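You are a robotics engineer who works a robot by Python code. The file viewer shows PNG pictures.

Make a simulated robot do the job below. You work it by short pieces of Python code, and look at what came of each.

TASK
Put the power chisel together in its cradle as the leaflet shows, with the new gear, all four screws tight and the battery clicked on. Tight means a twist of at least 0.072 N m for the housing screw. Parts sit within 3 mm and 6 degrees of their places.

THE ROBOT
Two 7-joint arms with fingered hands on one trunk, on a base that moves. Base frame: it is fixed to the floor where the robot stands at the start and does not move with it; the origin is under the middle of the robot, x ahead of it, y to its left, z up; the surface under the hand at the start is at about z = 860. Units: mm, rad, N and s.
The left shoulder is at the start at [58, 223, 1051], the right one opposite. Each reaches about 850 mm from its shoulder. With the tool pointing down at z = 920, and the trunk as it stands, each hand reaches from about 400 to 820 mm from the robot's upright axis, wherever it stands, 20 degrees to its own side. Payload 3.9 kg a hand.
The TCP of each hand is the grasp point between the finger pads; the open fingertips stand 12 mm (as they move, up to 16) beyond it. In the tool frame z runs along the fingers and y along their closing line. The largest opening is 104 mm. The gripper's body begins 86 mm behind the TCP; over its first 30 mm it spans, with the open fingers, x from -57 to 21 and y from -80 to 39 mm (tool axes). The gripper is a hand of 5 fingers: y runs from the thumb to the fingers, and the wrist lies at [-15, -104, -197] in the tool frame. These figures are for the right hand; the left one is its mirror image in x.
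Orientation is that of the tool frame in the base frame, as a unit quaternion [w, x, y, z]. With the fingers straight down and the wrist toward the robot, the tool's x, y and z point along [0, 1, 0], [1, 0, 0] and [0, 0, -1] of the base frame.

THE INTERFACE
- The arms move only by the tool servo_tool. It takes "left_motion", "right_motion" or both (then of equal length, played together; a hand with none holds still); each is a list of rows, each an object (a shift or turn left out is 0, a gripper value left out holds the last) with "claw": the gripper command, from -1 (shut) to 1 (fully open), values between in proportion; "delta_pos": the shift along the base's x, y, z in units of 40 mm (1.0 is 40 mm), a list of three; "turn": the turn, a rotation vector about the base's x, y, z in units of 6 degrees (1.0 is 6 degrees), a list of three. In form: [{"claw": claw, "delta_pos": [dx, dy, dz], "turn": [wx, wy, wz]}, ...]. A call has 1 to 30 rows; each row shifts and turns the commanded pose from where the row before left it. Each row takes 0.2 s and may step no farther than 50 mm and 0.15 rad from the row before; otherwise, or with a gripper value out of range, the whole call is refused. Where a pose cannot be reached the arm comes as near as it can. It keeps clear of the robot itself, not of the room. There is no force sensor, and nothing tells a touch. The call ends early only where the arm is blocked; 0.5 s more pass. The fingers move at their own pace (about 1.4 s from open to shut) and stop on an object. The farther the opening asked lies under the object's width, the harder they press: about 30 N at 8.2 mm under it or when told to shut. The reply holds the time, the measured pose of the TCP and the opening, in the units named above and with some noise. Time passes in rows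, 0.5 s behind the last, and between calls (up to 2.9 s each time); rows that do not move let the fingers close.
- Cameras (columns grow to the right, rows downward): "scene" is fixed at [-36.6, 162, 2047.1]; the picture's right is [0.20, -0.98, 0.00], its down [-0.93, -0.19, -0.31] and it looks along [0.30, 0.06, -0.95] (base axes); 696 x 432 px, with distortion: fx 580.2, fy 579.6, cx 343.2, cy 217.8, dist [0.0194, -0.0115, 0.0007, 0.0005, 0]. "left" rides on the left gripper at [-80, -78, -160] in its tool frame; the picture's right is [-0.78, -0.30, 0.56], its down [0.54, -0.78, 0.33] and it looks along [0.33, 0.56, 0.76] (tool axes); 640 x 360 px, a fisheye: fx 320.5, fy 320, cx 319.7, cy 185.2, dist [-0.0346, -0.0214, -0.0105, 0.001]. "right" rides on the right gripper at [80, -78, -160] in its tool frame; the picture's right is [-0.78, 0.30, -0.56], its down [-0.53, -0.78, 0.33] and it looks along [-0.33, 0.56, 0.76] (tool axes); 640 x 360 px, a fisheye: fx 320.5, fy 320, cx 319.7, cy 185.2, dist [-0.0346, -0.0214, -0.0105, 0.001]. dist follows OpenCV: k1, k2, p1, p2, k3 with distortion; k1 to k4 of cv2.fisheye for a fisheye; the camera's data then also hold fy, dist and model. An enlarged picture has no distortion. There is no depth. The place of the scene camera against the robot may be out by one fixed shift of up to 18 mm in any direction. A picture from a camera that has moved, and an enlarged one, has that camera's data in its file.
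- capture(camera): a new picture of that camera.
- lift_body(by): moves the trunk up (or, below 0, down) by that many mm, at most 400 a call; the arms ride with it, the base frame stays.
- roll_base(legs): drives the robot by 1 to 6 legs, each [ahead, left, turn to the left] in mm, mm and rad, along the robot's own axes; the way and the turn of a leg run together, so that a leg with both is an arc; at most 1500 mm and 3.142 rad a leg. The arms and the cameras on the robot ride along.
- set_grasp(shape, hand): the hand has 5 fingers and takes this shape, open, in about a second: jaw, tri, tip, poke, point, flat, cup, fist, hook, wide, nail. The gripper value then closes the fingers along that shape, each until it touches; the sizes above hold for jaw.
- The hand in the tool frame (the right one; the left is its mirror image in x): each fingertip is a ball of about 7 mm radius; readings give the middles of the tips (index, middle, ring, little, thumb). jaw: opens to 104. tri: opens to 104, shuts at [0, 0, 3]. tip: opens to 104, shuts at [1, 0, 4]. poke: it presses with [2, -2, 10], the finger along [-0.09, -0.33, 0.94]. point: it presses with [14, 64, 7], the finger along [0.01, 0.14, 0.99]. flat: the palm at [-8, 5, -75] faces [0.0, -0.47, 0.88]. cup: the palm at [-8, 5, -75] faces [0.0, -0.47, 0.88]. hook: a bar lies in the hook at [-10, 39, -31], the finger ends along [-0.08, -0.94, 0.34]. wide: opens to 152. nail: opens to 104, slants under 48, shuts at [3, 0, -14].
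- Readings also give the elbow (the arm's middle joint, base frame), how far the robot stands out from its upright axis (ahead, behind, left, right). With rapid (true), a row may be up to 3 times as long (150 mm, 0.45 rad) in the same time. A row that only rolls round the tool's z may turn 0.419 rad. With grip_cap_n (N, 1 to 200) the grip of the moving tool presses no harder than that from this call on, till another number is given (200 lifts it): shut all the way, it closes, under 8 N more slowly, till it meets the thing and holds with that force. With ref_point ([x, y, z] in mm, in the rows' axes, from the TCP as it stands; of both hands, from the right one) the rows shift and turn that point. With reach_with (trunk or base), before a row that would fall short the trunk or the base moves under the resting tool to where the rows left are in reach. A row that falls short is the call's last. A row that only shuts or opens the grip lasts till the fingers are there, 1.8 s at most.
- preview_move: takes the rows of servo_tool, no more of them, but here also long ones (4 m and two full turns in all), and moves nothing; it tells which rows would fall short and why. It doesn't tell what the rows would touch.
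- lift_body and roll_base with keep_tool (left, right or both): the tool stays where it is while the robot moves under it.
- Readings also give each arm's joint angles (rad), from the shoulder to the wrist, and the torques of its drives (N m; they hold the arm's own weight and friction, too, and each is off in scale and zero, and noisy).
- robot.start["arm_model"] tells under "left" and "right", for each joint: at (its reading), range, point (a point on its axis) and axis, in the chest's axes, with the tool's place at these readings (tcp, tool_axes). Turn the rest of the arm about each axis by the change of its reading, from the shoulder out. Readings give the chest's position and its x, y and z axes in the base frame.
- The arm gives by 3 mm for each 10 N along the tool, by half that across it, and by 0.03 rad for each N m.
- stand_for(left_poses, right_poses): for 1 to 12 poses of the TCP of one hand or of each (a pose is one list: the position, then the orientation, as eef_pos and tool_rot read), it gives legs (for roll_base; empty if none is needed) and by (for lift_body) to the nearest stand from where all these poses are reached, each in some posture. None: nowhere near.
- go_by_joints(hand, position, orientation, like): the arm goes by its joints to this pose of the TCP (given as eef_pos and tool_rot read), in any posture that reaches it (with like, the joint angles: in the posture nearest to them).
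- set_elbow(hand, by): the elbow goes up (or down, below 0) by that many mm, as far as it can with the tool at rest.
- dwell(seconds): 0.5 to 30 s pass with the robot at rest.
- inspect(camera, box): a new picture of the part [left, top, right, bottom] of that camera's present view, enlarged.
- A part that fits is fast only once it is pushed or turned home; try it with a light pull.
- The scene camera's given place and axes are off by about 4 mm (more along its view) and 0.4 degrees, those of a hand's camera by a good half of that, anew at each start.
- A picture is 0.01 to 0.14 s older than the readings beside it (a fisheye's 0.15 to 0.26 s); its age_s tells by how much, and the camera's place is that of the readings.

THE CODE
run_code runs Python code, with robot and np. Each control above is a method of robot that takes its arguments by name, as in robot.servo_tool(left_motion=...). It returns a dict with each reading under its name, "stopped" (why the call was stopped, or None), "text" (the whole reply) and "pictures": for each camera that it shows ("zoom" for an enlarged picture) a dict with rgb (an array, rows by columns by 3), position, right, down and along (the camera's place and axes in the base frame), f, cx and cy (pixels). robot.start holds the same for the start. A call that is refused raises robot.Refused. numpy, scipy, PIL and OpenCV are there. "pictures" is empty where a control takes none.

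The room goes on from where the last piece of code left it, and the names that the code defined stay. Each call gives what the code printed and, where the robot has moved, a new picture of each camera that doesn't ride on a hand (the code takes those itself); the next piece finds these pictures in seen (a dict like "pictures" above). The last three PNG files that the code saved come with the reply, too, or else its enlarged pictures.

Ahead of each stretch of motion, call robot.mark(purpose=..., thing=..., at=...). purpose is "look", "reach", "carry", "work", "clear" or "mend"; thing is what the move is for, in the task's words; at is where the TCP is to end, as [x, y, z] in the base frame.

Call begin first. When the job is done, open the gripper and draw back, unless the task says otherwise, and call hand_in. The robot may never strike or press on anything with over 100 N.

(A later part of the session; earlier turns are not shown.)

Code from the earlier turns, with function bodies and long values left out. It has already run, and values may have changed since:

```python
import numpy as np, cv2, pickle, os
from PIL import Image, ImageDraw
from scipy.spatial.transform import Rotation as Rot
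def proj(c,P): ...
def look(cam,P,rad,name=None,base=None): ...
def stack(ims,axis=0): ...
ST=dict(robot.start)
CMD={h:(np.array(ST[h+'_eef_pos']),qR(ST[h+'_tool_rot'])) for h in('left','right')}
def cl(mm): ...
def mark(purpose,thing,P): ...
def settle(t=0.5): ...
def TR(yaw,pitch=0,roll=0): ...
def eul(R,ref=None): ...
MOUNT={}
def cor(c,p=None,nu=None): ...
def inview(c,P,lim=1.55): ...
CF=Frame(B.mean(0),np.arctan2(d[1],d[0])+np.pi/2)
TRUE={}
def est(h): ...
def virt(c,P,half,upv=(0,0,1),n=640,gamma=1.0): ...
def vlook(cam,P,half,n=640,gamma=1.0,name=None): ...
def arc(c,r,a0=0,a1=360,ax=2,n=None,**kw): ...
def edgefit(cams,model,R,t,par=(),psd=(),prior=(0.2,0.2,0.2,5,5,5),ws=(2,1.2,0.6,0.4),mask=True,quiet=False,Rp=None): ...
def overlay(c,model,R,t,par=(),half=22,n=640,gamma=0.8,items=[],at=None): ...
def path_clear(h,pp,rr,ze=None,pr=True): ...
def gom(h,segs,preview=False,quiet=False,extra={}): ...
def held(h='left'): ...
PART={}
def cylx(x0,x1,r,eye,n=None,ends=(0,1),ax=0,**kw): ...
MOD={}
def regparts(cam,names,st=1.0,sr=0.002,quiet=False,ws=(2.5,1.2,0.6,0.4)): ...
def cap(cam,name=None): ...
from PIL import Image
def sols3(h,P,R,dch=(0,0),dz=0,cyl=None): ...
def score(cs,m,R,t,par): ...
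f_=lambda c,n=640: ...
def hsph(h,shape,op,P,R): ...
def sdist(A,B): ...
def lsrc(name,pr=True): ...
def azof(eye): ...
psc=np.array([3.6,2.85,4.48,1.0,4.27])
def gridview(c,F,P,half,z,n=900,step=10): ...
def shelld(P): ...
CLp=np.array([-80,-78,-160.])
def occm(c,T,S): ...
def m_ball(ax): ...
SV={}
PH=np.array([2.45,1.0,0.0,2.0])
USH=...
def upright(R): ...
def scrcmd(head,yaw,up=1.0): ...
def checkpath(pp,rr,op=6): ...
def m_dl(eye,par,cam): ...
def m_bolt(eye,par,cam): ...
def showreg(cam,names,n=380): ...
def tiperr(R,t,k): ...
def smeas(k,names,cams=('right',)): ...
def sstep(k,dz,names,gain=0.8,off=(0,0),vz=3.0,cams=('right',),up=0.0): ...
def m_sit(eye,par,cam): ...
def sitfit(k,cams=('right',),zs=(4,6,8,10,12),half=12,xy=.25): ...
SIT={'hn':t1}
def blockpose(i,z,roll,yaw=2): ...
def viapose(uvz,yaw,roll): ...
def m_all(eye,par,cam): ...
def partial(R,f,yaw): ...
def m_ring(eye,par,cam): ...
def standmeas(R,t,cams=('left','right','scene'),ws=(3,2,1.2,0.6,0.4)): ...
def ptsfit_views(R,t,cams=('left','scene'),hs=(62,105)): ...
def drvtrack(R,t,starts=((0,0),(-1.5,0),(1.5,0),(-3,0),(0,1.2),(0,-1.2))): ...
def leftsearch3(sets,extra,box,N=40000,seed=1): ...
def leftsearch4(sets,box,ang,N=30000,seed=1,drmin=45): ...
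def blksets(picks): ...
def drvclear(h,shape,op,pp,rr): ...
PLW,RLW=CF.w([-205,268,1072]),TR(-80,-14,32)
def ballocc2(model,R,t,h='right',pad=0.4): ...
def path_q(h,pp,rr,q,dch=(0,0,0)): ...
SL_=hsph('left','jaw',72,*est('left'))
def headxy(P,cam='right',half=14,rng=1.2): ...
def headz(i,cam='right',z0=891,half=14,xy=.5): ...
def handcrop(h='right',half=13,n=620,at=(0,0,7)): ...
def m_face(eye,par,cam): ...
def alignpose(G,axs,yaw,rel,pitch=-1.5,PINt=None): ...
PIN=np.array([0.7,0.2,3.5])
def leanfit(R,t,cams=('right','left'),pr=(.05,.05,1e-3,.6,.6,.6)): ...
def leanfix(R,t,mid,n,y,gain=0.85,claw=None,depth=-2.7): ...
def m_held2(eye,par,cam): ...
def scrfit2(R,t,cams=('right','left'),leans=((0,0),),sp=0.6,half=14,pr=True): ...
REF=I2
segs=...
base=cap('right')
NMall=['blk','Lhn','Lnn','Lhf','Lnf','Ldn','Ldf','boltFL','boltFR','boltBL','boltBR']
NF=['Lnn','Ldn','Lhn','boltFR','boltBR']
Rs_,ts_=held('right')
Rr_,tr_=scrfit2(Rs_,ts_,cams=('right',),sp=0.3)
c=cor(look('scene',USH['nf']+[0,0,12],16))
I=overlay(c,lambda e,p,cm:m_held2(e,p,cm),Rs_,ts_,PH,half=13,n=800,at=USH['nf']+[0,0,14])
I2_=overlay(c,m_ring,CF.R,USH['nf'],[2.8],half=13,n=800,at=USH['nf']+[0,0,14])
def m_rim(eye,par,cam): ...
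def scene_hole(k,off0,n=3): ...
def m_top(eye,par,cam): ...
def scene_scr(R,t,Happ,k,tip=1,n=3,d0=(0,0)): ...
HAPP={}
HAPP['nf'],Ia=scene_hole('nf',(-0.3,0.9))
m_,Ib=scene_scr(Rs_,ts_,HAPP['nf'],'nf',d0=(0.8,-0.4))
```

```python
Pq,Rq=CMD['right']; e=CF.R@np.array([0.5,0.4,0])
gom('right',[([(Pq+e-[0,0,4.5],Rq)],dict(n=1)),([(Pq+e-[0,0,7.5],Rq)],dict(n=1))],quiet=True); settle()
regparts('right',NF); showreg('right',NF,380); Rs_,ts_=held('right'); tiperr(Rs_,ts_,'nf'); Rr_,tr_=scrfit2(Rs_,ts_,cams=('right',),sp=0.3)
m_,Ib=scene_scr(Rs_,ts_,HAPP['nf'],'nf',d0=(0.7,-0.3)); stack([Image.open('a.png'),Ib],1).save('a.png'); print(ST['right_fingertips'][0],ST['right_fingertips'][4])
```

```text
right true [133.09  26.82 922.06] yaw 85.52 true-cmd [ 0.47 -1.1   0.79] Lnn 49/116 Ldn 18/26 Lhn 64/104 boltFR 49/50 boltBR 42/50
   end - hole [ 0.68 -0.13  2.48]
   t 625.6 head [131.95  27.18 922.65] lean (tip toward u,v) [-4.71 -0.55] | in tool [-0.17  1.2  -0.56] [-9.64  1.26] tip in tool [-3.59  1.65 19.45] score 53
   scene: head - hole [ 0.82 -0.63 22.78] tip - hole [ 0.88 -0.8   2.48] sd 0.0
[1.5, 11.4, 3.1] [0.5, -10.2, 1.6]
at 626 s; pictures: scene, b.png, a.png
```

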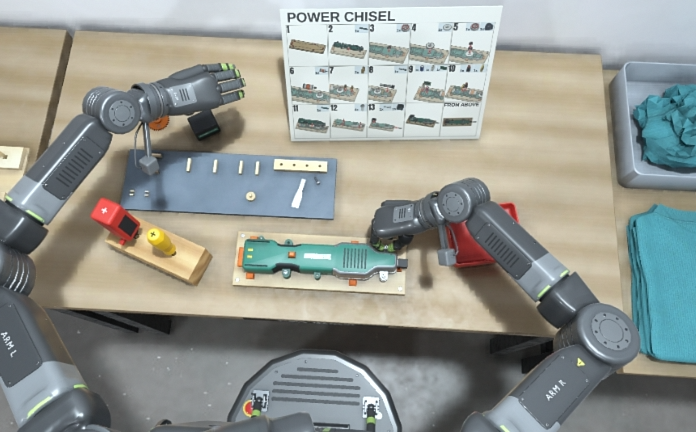

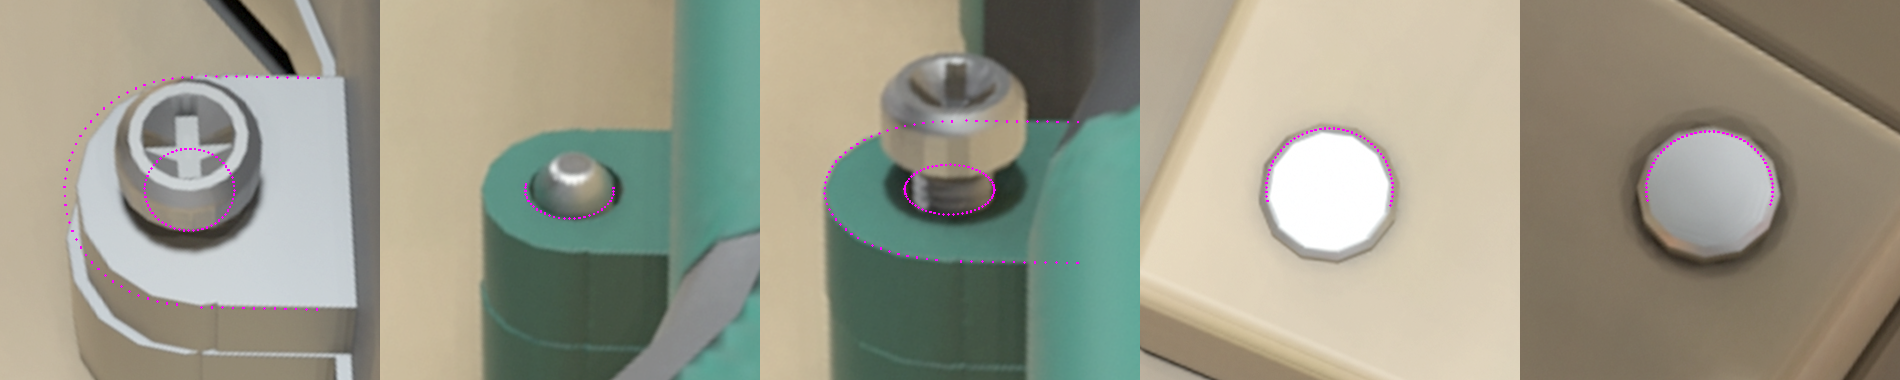

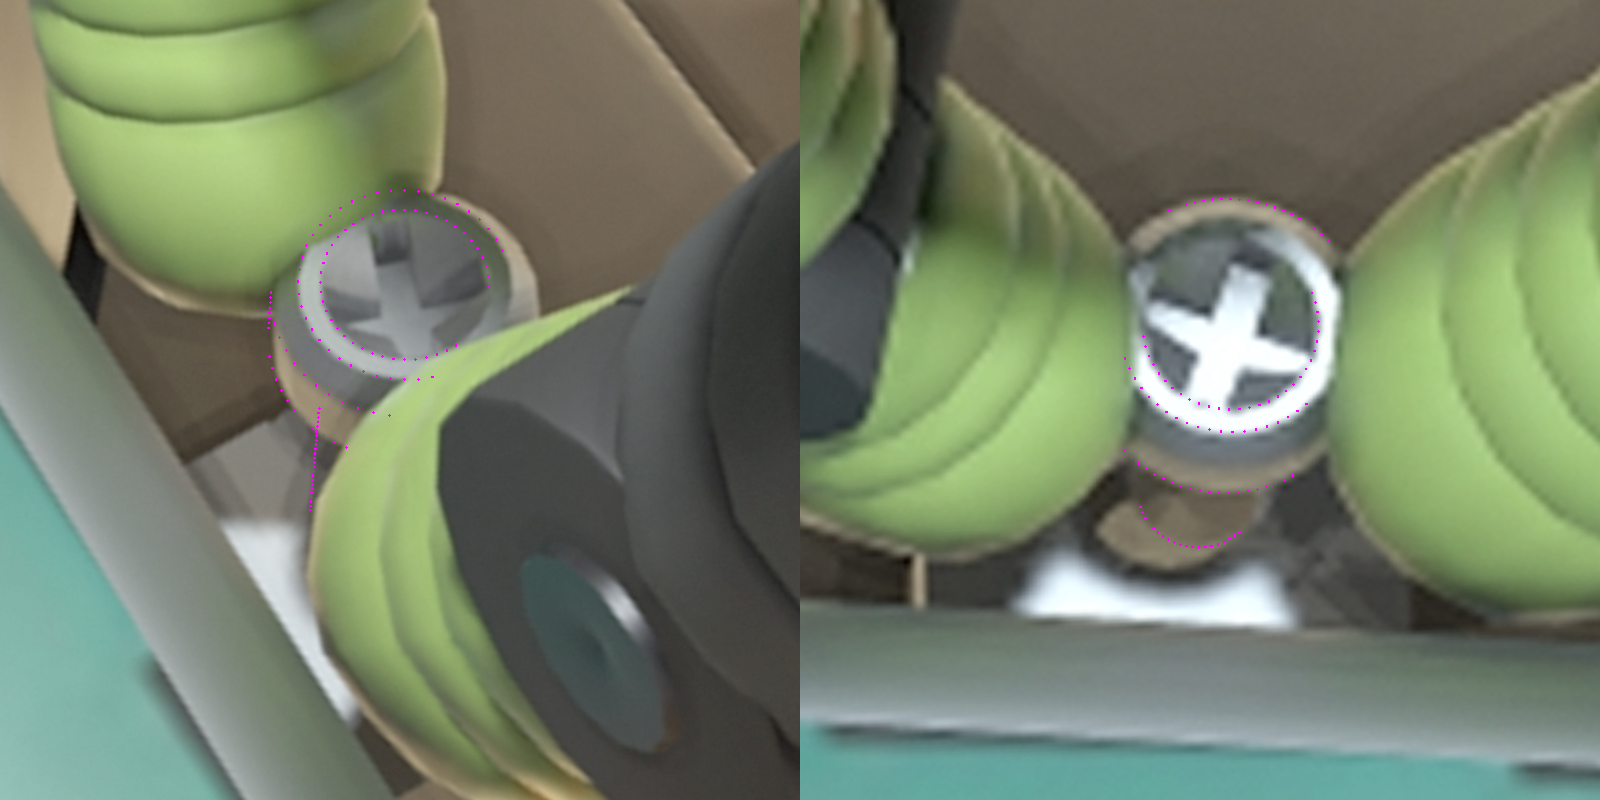

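```python
Pq,Rq=CMD['right']; e=CF.R@np.array([-0.7,0.6,0])
gom('right',[([(Pq+e-[0,0,0.8],Rq)],dict(n=1)),([(Pq+e-[0,0,7.0],Rq)],dict(n=3,ease=False))],quiet=True); settle()
NF=['Ldn','Lhn','boltFR','boltBR']
regparts('right',NF); Rs_,ts_=held('right'); tiperr(Rs_,ts_,'nf'); SV['depth']=15; Rr_,tr_=scrfit2(Rs_,ts_,cams=('right',),sp=0.5)
m_,Ib=scene_scr(Rs_,ts_,HAPP['nf'],'nf',tip=0,d0=(0.3,-0.3)); stack([Image.open('a.png'),Ib],1).save('a.png'); print(ST['right_fingertips'][0],ST['right_fingertips'][4]); stack([REF,handcrop()],1).save('b.png')
```

```text
right true [132.22  28.4  914.34] yaw 85.53 true-cmd [ 0.29 -0.12  0.07] Ldn 14/23 Lhn 66/103 boltFR 50/50 boltBR 37/50
   end - hole [-0.21  1.44 -5.23]
   t 627.2 head [131.09  28.8  914.9 ] lean (tip toward u,v) [-5.3 -1.2] | in tool [-0.22  1.19 -0.53] [-8.96  1.75] tip in tool [-3.39  1.81 19.51] score 55
   scene: head - hole [ 0.03  0.98 15.07] tip - hole [ 0.04  0.9  -5.23] sd 0.0
[1.5, 11.4, 3.1] [0.5, -10.2, 1.6]
at 627 s; pictures: scene, a.png, b.png
```

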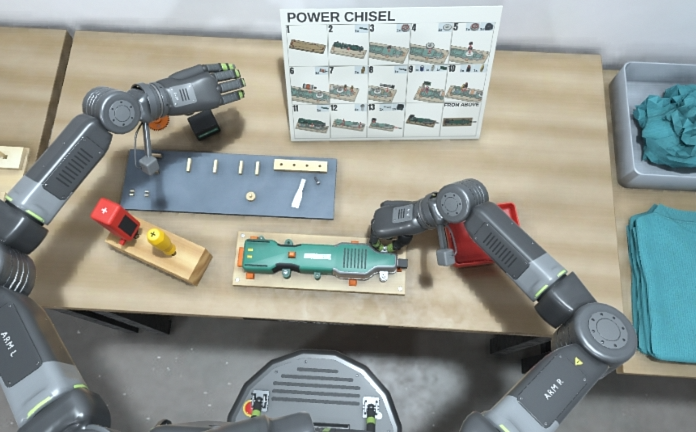

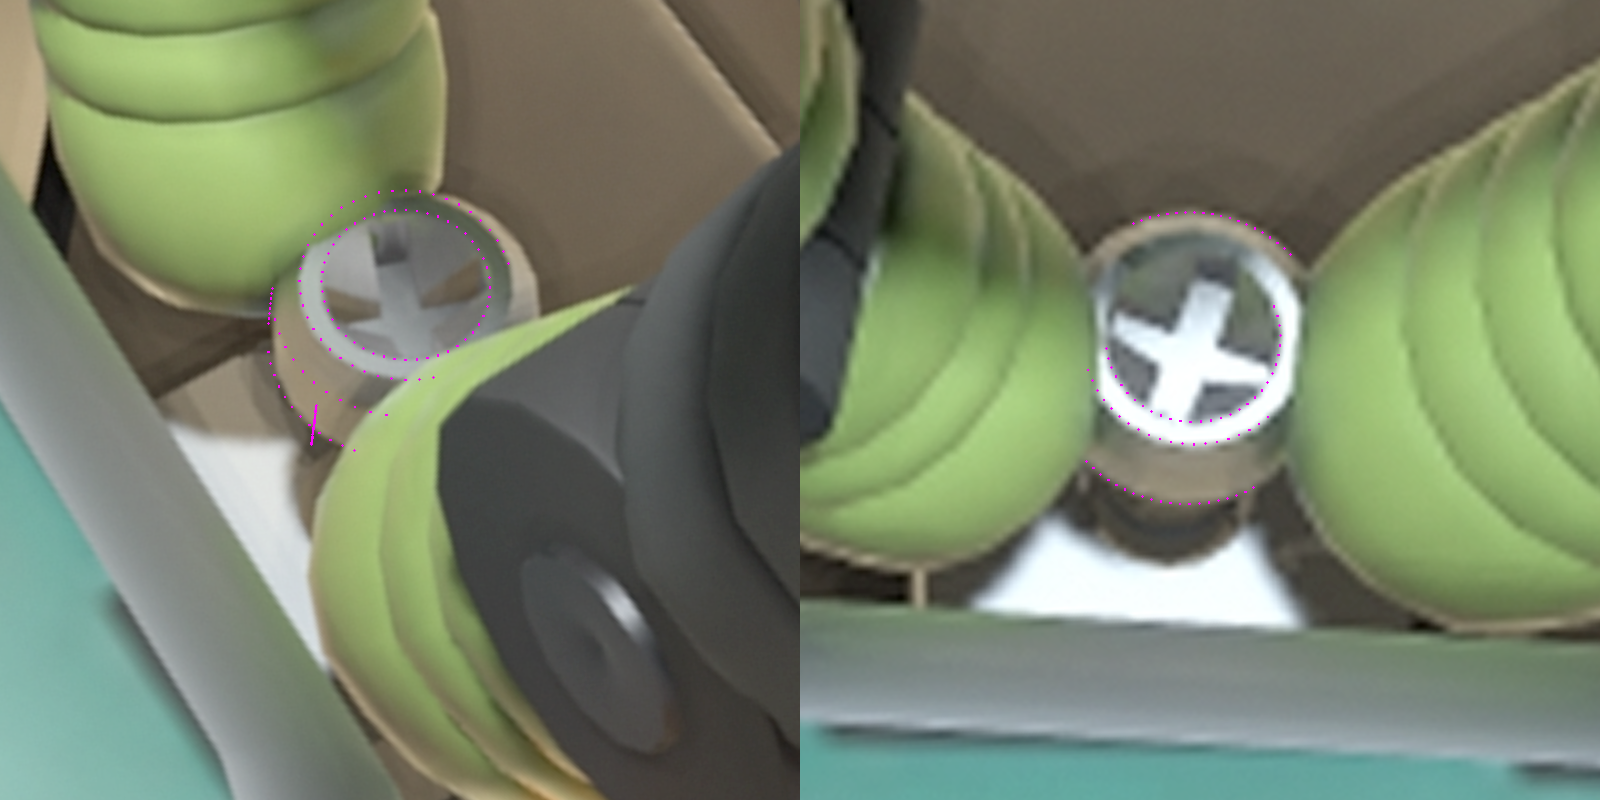

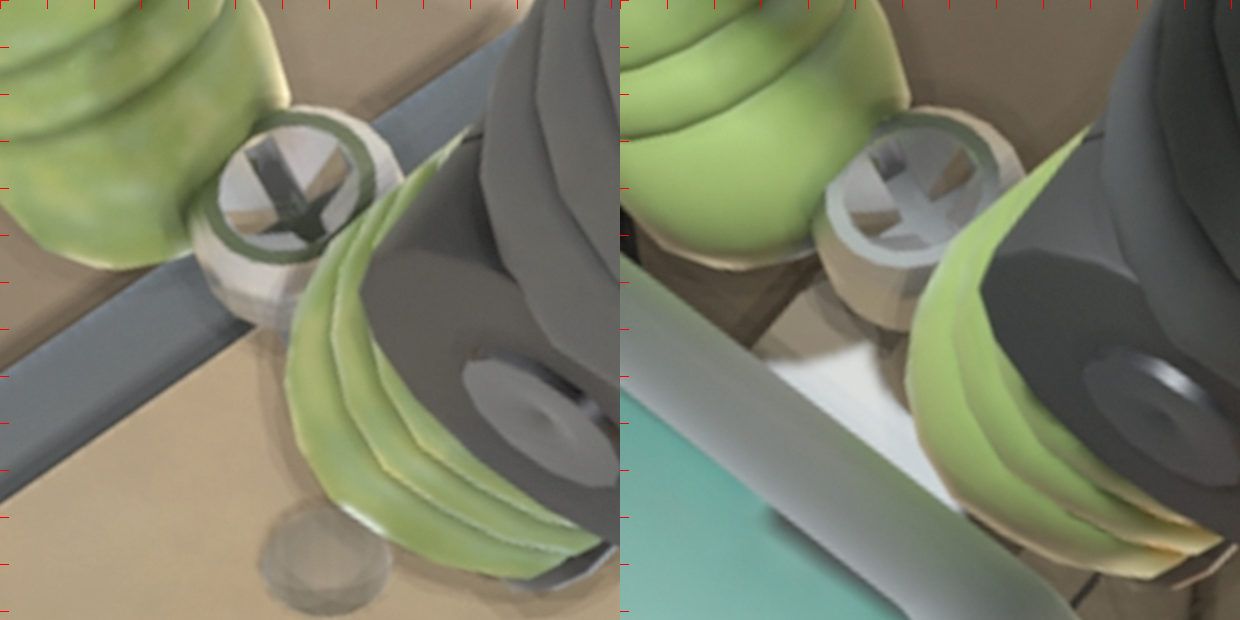

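```python
Pq,Rq=CMD['right']; P1=Pq+CF.R@[0,-0.6,-2.5]
gom('right',[([(P1,Rq)],dict(n=1)),([(P1,Rq)],dict(n=2,claw=cl(15)))],quiet=True); settle(); regparts('right',NF,quiet=True)
SIT['nf']=sitfit('nf'); print(ST['right_fingertips'][0],ST['right_fingertips'][4])
m_,Ib=scene_scr(CF.R,USH['nf']+[0,0,8.0],HAPP['nf'],'nf',tip=0); Ib.save('b.png')
c=cor(look('scene',CF.w([-25,170,872]),75)); gridview(c,CF,(-25,170),65,872,n=1100).save('c.png')
```

```text
head top - hole [ 0.03 -0.06  7.77] score 69
[0.7, 13.8, 4.4] [-0.2, -13.8, 2.2]
   scene: head - hole [ 0.42 -0.84  8.  ] tip - hole [  0.46  -0.77 -12.3 ] sd 0.0
at 629 s; pictures: scene, a.png, b.png, c.png
```

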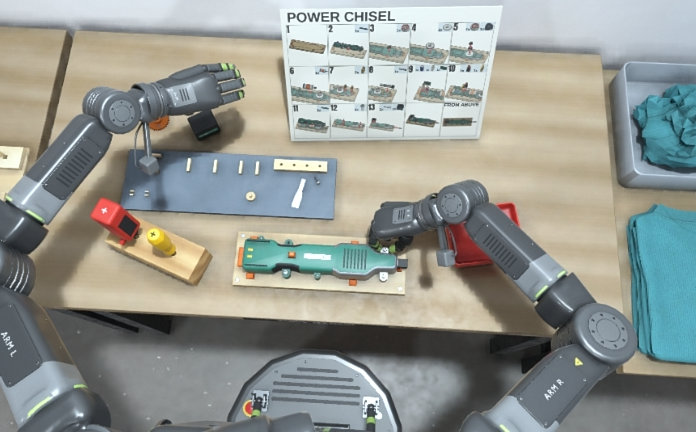

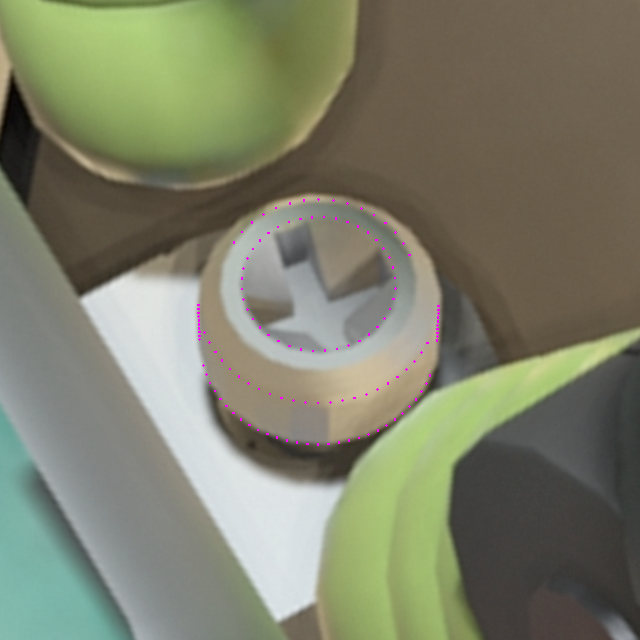

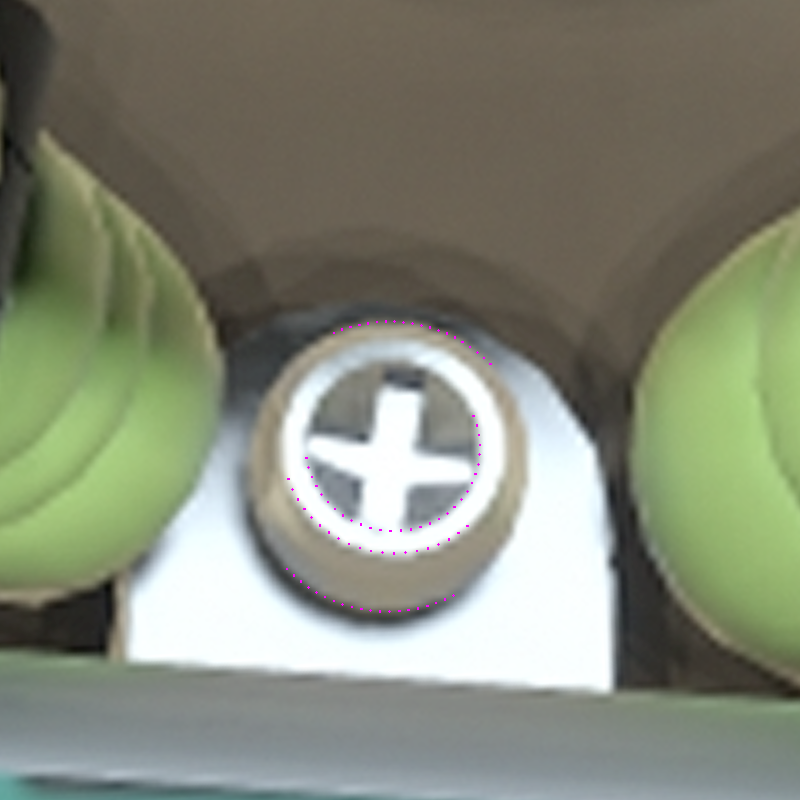

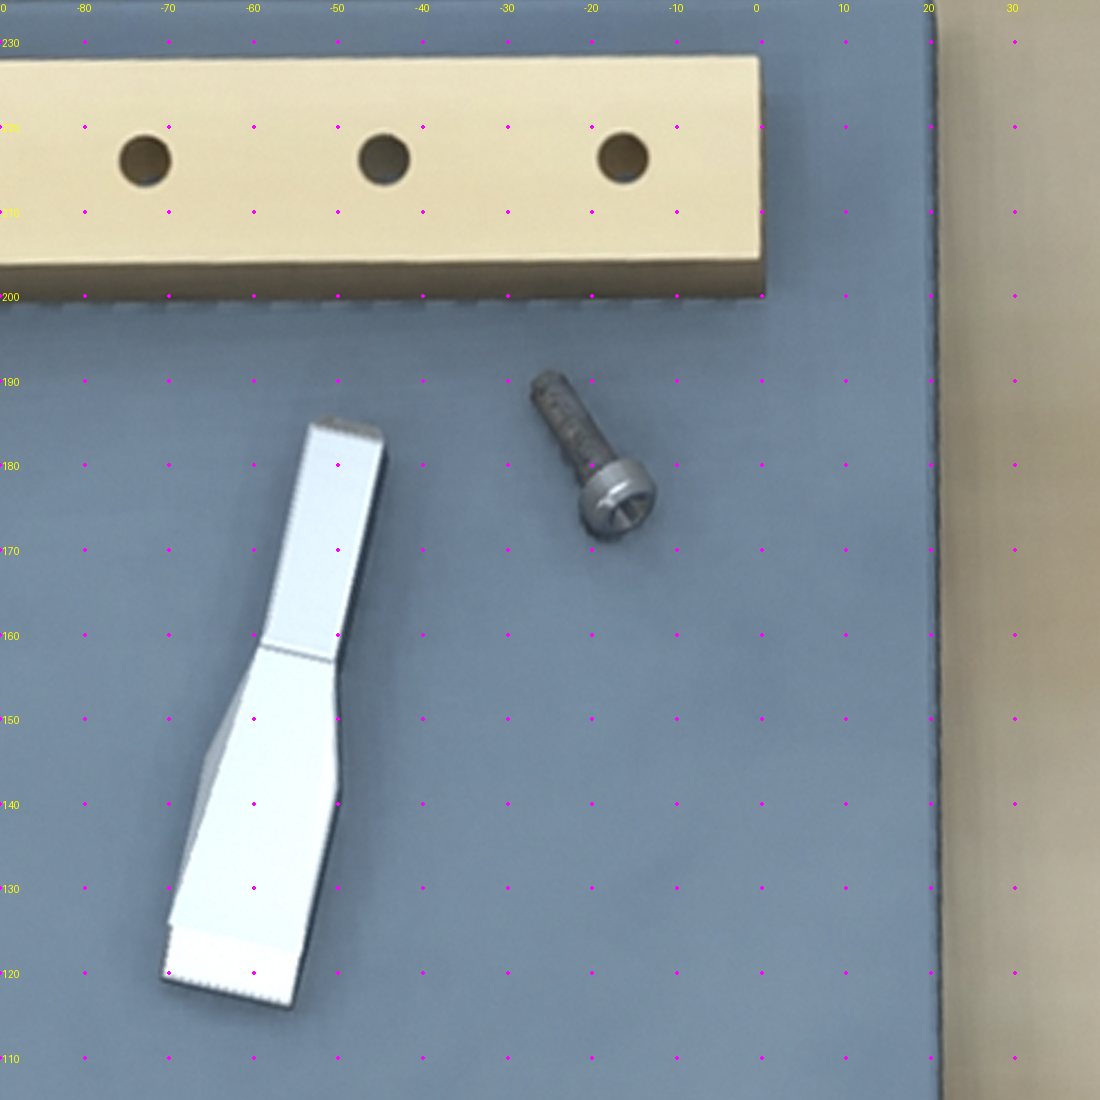

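```python
regparts('left',['blk']); C_=CF.w([-19,183,873.5])
cs=[cor(look(c,C_,20)) for c in('left','scene')]; vs=[virt(c,C_,16,n=800,gamma=0.7,upv=(0,0,1) if c['cam']!='scene' else CF.R[:,1]) for c in cs]
stack([Image.fromarray(v['rgb']) for v in vs]+[overlay(cor(look('scene',PART['blk'][1],70)),MOD['blk'],*PART['blk'],half=62,n=340)],1).save('a.png')
d_=np.array([-0.47,0.88]); Gh=CF.w([-16.8,178,877.9])
for yw in(118,):
  for rl in(-30,-35,-40,-45):
    R_=TR(yw,-1.5,rl); P_=Gh-R_@PIN; S=hsph('right','tip',14,P_,R_); q=CF.l(S[:,:3]); far=np.linalg.norm(S[:,:3]-P_,axis=1)>30
    print('pick',rl,sols3('right',P_,R_),'shell %.0f'%(shelld(S[:,:3])-S[:,3]).min(),'low %.0f'%(S[far,2]-S[far,3]).min(),'cam',CF.l(P_+R_@MOUNT['right'][1]).round(0))
for yw in(80,87,94):
  for rl in(38,43,48,53):
    R_=TR(yw,-1.5,rl); P_=USH['hf']+CF.R@[0,3.5,14]-R_@PIN; S=hsph('right','tip',8,P_,R_); far=np.linalg.norm(S[:,:3]-P_,axis=1)>30
    print('place',yw,rl,sols3('right',P_,R_),'shell %.1f'%(shelld(S[:,:3])-S[:,3]).min(),'low %.0f'%(S[far,2]-S[far,3]).min())
```

```text
left true [-202.18  268.23 1071.44] yaw -80.03 true-cmd [ 2.82  0.23 -0.56] blk 260/260
pick -30 m 0.77 clr 102 elbow [ 300.  -78. 1137.] q [ 1.2  0.4 -1.5  1.1  2.1 -0.8 -1.9] shell 60 low 888 cam [125.  83. 978.]
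pick -35 m 0.81 clr 104 elbow [ 314.  -82. 1138.] q [ 1.2  0.4 -1.6  1.1 -1.   0.7  1.2] shell 47 low 887 cam [129.  76. 964.]
pick -40 m 0.85 clr 106 elbow [ 326.  -90. 1131.] q [ 1.2  0.4 -1.6  1.2 -1.   0.6  1.1] shell 37 low 886 cam [132.  69. 950.]
pick -45 m 0.88 clr 107 elbow [ 336.  -96. 1128.] q [ 1.2  0.5 -1.6  1.2 -0.9  0.5  1. ] shell 26 low 885 cam [134.  64. 935.]
place 80 38 m 0.64 clr 167 elbow [ 261.  -70. 1131.] q [ 1.2  0.2 -1.5  1.   2.2 -1.2 -0.7] shell 3.3 low 920
place 80 43 m 0.60 clr 153 elbow [ 245.  -69. 1126.] q [ 1.2  0.2 -1.5  0.9  2.3 -1.3 -0.7] shell 3.3 low 914
place 80 48 m 0.54 clr 137 elbow [ 227.  -66. 1130.] q [ 1.2  0.1 -1.6  0.8 -0.7  1.4  2.4] shell 3.3 low 908
place 80 53 m 0.47 clr 121 elbow [ 204.  -69. 1119.] q [ 1.2  0.1 -1.5  0.6  2.4 -1.5 -0.8] shell 3.3 low 903
place 87 38 m 0.56 clr 156 elbow [ 233.  -64. 1136.] q [ 1.2  0.2 -1.5  0.9  2.2 -1.3 -0.8] shell 4.8 low 920
place 87 43 m 0.49 clr 139 elbow [ 212.  -64. 1132.] q [ 1.2  0.1 -1.5  0.7  2.3 -1.4 -0.8] shell 4.8 low 914
place 87 48 m 0.41 clr 122 elbow [ 185.  -63. 1135.] q [ 1.2  0.  -1.6  0.5  2.4 -1.5 -0.9] shell 4.8 low 908
place 87 53 m 0.09 clr 108 elbow [ 124.  -75. 1131.] q [ 1.2 -0.2 -1.4  0.1 -0.9  1.7  2.2] shell 4.7 low 903
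place 94 38 m 0.46 clr 143 elbow [ 201.  -61. 1139.] q [ 1.2  0.1 -1.5  0.7  2.2 -1.5 -0.9] shell 3.6 low 920
place 94 43 m 0.37 clr 126 elbow [ 170.  -64. 1137.] q [ 1.2 -0.  -1.5  0.5  2.3 -1.6 -1. ] shell 3.6 low 914
place 94 48 none shell 3.7 low 908
place 94 53 none shell 3.7 low 903
at 629 s; pictures: a.png
```

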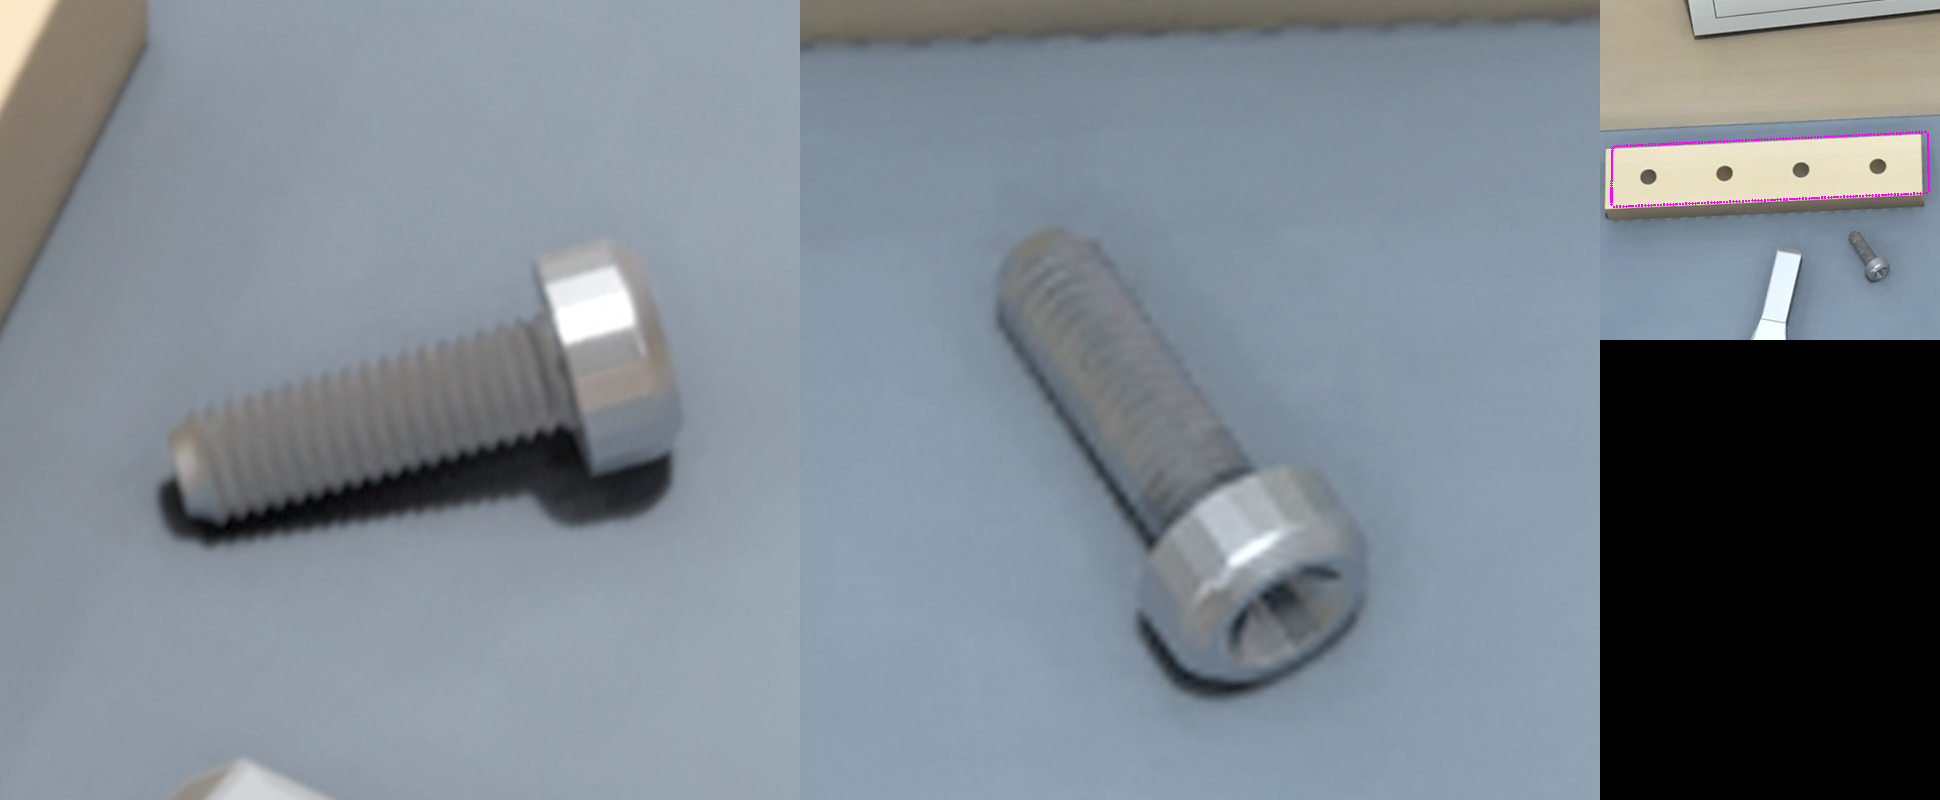

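```python
Rb,tb,pb=PART['blk']; c=cor(look('scene',tb,70)); R1,t1,_=edgefit([c],MOD['blk'],Rb,tb,np.array(pb,float),psd=[1e-3]*len(pb),prior=(1e-5,1e-5,.02,3,3,1e-3),ws=(3.5,2,1,0.5),quiet=True)
print('block moved',CF.R.T@(t1-tb),eul(R1),eul(Rb)); PART['blk']=(R1,t1+CF.R@[0.2,-0.2,0],pb)
base=cap('left'); print([k for k in NMall if inview(cor(base),PART[k][1],1.9)]); TRUE['left']=(np.zeros(3),TRUE['left'][1]); regparts('left',['blk']); f_(base,540).save('b.png')
cs=[cor(look(c,C_,20)) for c in('left','scene')]; vs=[virt(c,C_,16,n=800,gamma=0.7,upv=(0,0,1) if c['cam']!='scene' else CF.R[:,1]) for c in cs]
def m_lie(eye,par,cam):
    ro,ri,rh,z1,z2=psc; a_=azof(eye); E=cylx(-z2+0.2,-z1-0.2,rh,eye,ax=2,ends=(),n=12)+cylx(-par[0]+1.3,-z2-1.5,2.45,eye,ax=2,ends=(),n=30)+[arc([0,0,-z2],rh,a_-80,a_+80,n=30)]
    if eye[2]>0.2*np.linalg.norm(eye): E+=[arc([0,0,0],ri,n=40,wt=0.7),arc([0,0,-par[0]],par[1],a_-60,a_+60,n=16,wt=0.5)]
    else: E+=[arc([0,0,0],ro,a_-80,a_+80,n=24,wt=0.7),arc([0,0,-par[0]],par[1],a_-80,a_+80,n=16)]
    return E
axs=CF.R@np.array([0.47,-0.875,0.115]); R1=Rot.align_vectors([axs],[[0,0,1]])[0].as_matrix(); t1=CF.w([-15.6,174.6,874.5])
R1,t1,p1=edgefit(cs,m_lie,R1,t1,[20.3,1.7],psd=[.5,.3],prior=(.06,.06,1e-4,1,1,.3),ws=(2,1.2,0.7,0.4),quiet=True); print(CF.l(t1),CF.R.T@R1[:,2],p1,score(cs,m_lie,R1,t1,p1)); LIE=(R1,t1); plie=p1
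stack([overlay(c,m_lie,R1,t1,p1,half=14,n=800,at=t1-10*R1[:,2],gamma=0.7) for c in cs],1).save('a.png')
```

```text
block moved [-2.6  -0.58 -0.  ] [0.33 0.   0.01] [0.27 0.   0.01]
['blk', 'Lhf']
  left true [-204.79  267.32 1071.61] yaw -79.97 true-cmd [ 0.21 -0.68 -0.39] blk 260/260
[-15.44 173.13 874.16] [ 0.51 -0.85  0.15] [20.28  1.68] 220.09226130936108
at 629 s; pictures: b.png, a.png
```

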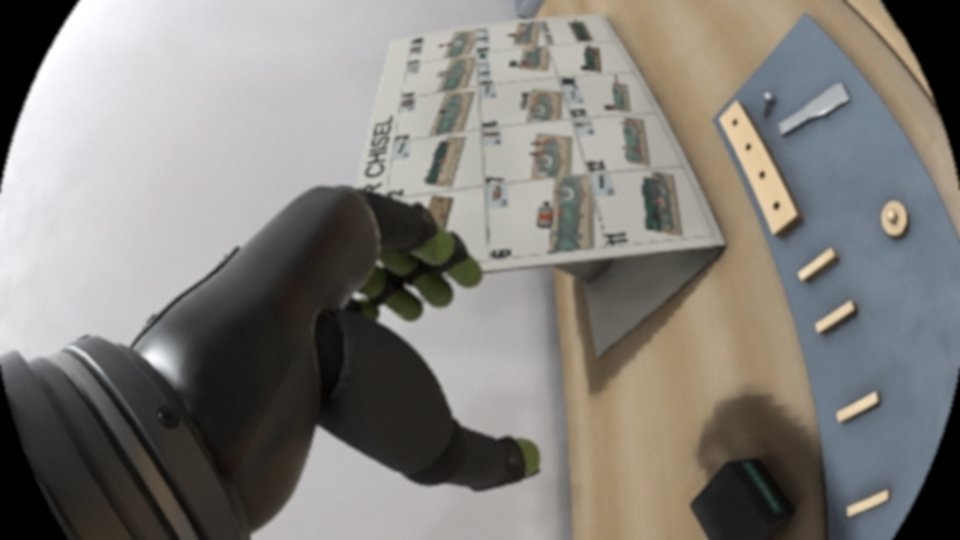

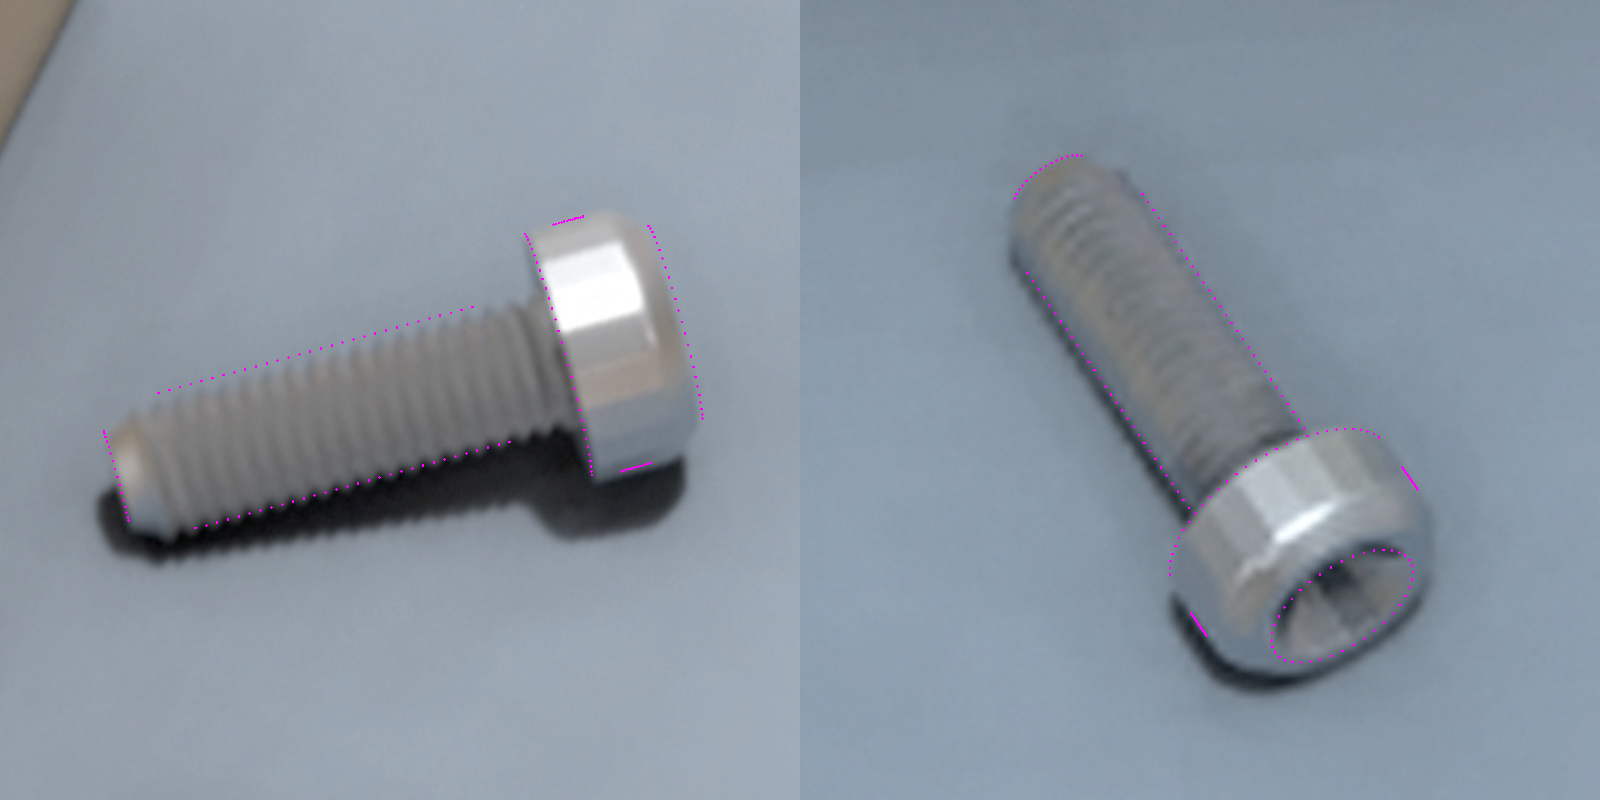

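```python
PIN=np.array([0.0,0.5,3.0]); R1,t1=LIE; Gh=np.r_[(t1-3.0*R1[:,2])[:2],877.5]; YWL,RLL=121,-42
def liepose(dz): R_=TR(YWL,-1.5,RLL); return Gh+[0,0,dz]-R_@PIN,R_
Pq,Rq=CMD['right']
segs=[([(Pq+CF.R@[0,2,26],Rq),viapose([85,85,952],98,-4),viapose([10,155,925],116,-32),liepose(22),liepose(5.5)],dict(vmax=28))]
pr_,rr_=gom('right',segs,preview=True); oc_=path_clear('right',pr_,rr_); checkpath(pr_,rr_,15)
print([round(float(sdist(SL_,hsph('right','tip',14,p,r)))) for p,r in zip(pr_,rr_)])
cp=liepose(0)[0]+liepose(0)[1]@MOUNT['right'][1]; print(CF.l(cp)); print('left sees head/tip',occm(PLW+RLW@CLp,np.array([t1,t1-20*R1[:,2]]),hsph('right','tip',9,*liepose(0))))
```

```text
13 rows: every row is in reach
clr [219. 224. 230. 222. 211. 200. 191. 181. 171. 160. 144. 123. 112. 108.] 
margin [0.91 0.89 0.87 0.9  0.89 0.91 0.95 1.   0.99 0.96 0.91 0.86 0.84 0.83] 
elbow z [1148. 1154. 1161. 1162. 1162. 1161. 1155. 1147. 1139. 1128. 1116. 1100. 1088. 1083.] 
q end [ 0.97  0.43 -1.2   1.2   1.84 -0.81 -2.03]
shell [-0.  1. 14. 24. 40. 54. 67. 77. 82. 87. 75. 58. 44. 40.]
[322, 318, 307, 283, 258, 238, 223, 212, 202, 193, 186, 180, 188, 193]
[138.61  72.55 943.02]
left sees head/tip [-1.53 11.49]
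at 629 s; pictures: scene
```

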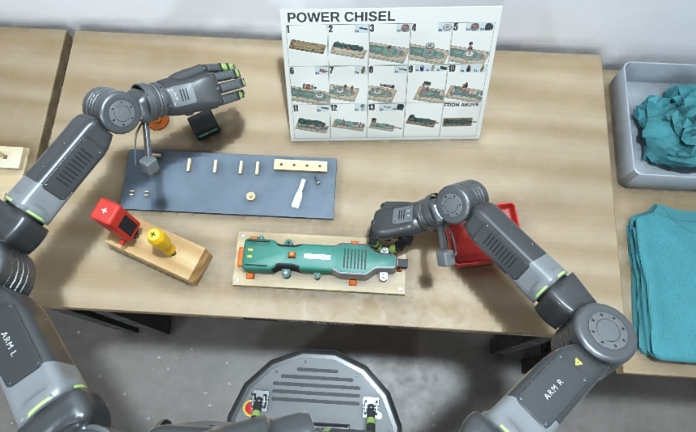

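```python
mark('mend','screw',pr_[-1])
gom('right',segs,quiet=True); settle(); TRUE['right']=(np.zeros(3),np.eye(3)); regparts('right',['blk']); regparts('left',['blk'],quiet=True); showreg('right',['blk'],600)
stack([Image.fromarray(vlook(c,Gh,h_,n=640,gamma=0.7)['rgb']) for c,h_ in(('right',26),('left',26),('scene',30))],1).save('a.png'); print(ST['right_elbow'],ST['right_fingertips'][0],ST['right_fingertips'][4])
```

```text
right true [-14.44 176.18 884.13] yaw 121.01 true-cmd [ 1.01  1.94 -1.08] blk 157/206
[154.2, -52.1, 1085.1] [0.9, 13.7, 3.5] [-0.4, -14.9, 3.3]
at 633 s; pictures: scene, b.png, a.png
```

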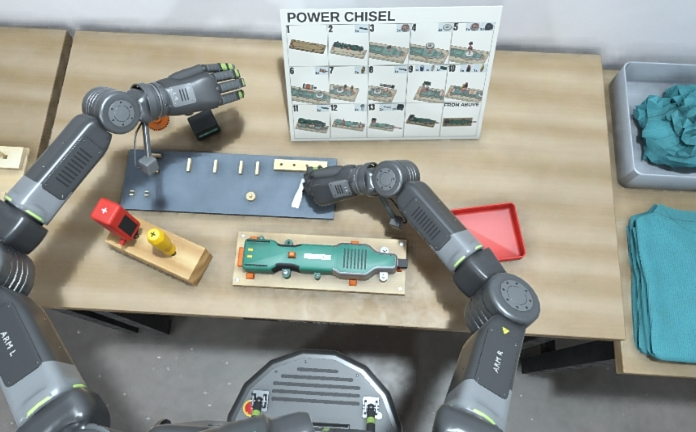

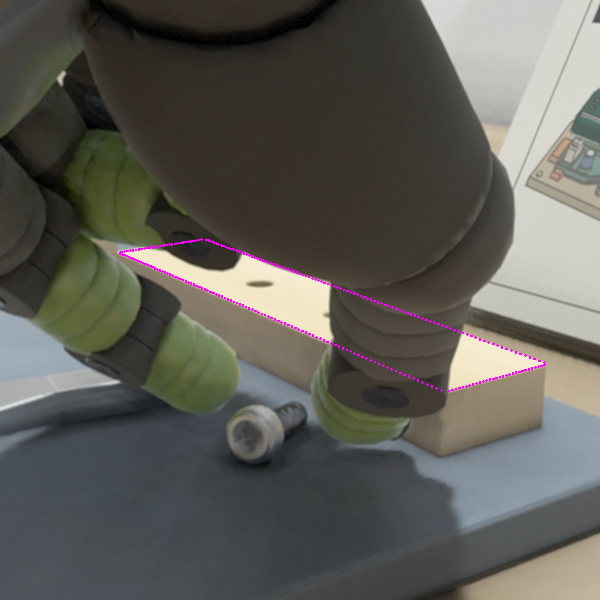

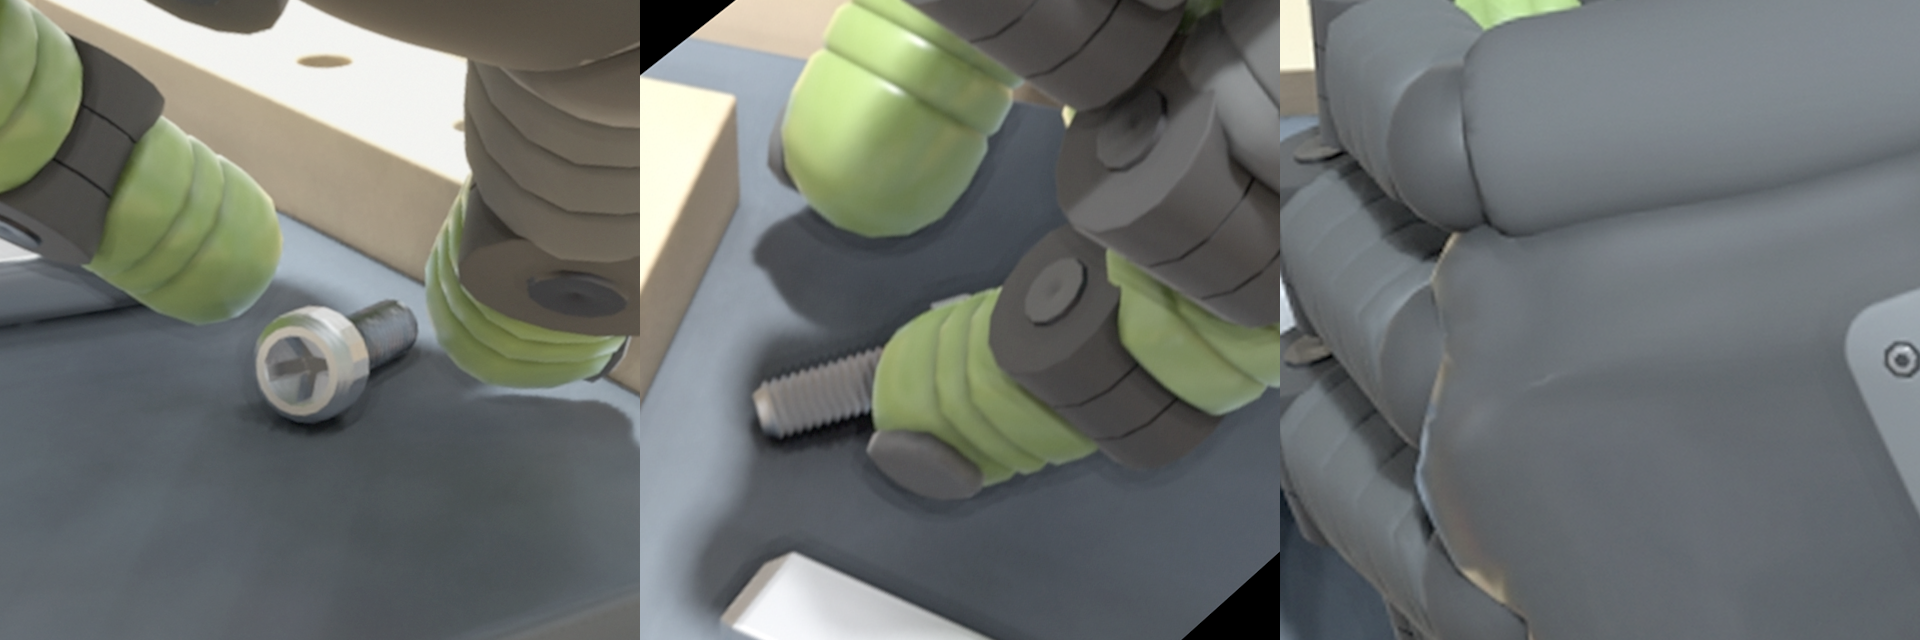

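```python
R1,t1=LIE
def m_shank(eye,par,cam):
    a_=azof(eye); return cylx(-19,-10,2.45,eye,ax=2,ends=(),n=30)+[arc([0,0,-20.28],1.68,a_-80,a_+80,n=16)]
def m_lieR(eye,par,cam):
    ro,ri,rh,z1,z2=psc; a_=azof(eye); return [arc([0,0,0],ri,n=48,w=0.6),arc([0,0,0],ro,n=48,w=0.6),arc([0,0,-z2],rh,a_-70,a_+70,n=24),arc([0,0,-z1],rh,a_+100,a_+260,n=20,wt=0.6,w=0.6)]+cylx(-18,-12,2.45,eye,ax=2,ends=(),n=12)
PART['lie']=(R1,t1,[0]); MOD['lie']=lambda eye,par,cam:(m_lieR if cam=='right' else m_shank)(eye,par,cam)
def lieballs(reg=True):
    if reg: regparts('right',['blk','lie']); regparts('left',['blk','lie'],quiet=True)
    pe_,Re_=est('right'); F=np.array(ST['right_fingertips']); cs=[cor(look(c,pe_+Re_@PIN,28)) for c in('right','left')]; Bs=[]
    for f,ax,r in((F[0],[0,-0.4,0.9],7.0),(F[4],[0,0.22,0.97],7.8)):
        _,tb,_=edgefit(cs,m_ball(Re_@np.array(ax)),np.eye(3),pe_+Re_@f,[r],psd=[.01],prior=(1e-5,1e-5,1e-5,1.2,1.2,1.2),ws=(2,1.2,0.6),mask=False,quiet=True); Bs.append(tb)
    R,t=LIE; yl=np.cross([0,0,1],R[:,2]); yl/=np.linalg.norm(yl); A_=np.c_[R[:,2],yl,np.cross(R[:,2],yl)]
    for nm,b,f in zip(('index','thumb'),Bs,(F[0],F[4])): print('  ',nm,'axial, side, up',A_.T@(b-t),'z %.2f'%b[2],'tool',Re_.T@(b-pe_),'read',f)
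    ims=[]
    for c in cs:
        v=virt(c,(Bs[0]+Bs[1])/2,24,n=900,gamma=0.7); I=Image.fromarray(v['rgb']); d=ImageDraw.Draw(I)
        for tb,ax,r in zip(Bs,([0,-0.4,0.9],[0,0.22,0.97]),(7.0,7.8)):
            for x,y_ in proj(v,m_ball(Re_@np.array(ax))(c['position']-tb,[r],'')[0]['P']+tb): d.ellipse([x-1,y_-1,x+1,y_+1],fill=(255,0,255))
        for e in MOD['lie'](R.T@(c['position']-t),[0],c['cam']):
            for x,y_ in proj(v,e['P']@R.T+t): d.ellipse([x-1,y_-1,x+1,y_+1],fill=(255,0,255))
        ims.append(I)
    stack(ims,1).save('a.png'); return Bs,A_
Bs,A_=lieballs()
```

```text
right true [-14.72 177.02 883.91] yaw 121.09 true-cmd [ 0.73  2.78 -1.31] blk 138/209 lie 121/145
   index axial, side, up [ -4.35 -12.2    8.43] z 881.83 tool [-0.3  14.75  3.6 ] read [ 0.9 13.7  3.5]
   thumb axial, side, up [-3.95 17.64  8.9 ] z 882.36 tool [ -0.96 -15.07   2.38] read [ -0.4 -14.9   3.3]
at 633 s; pictures: a.png
```

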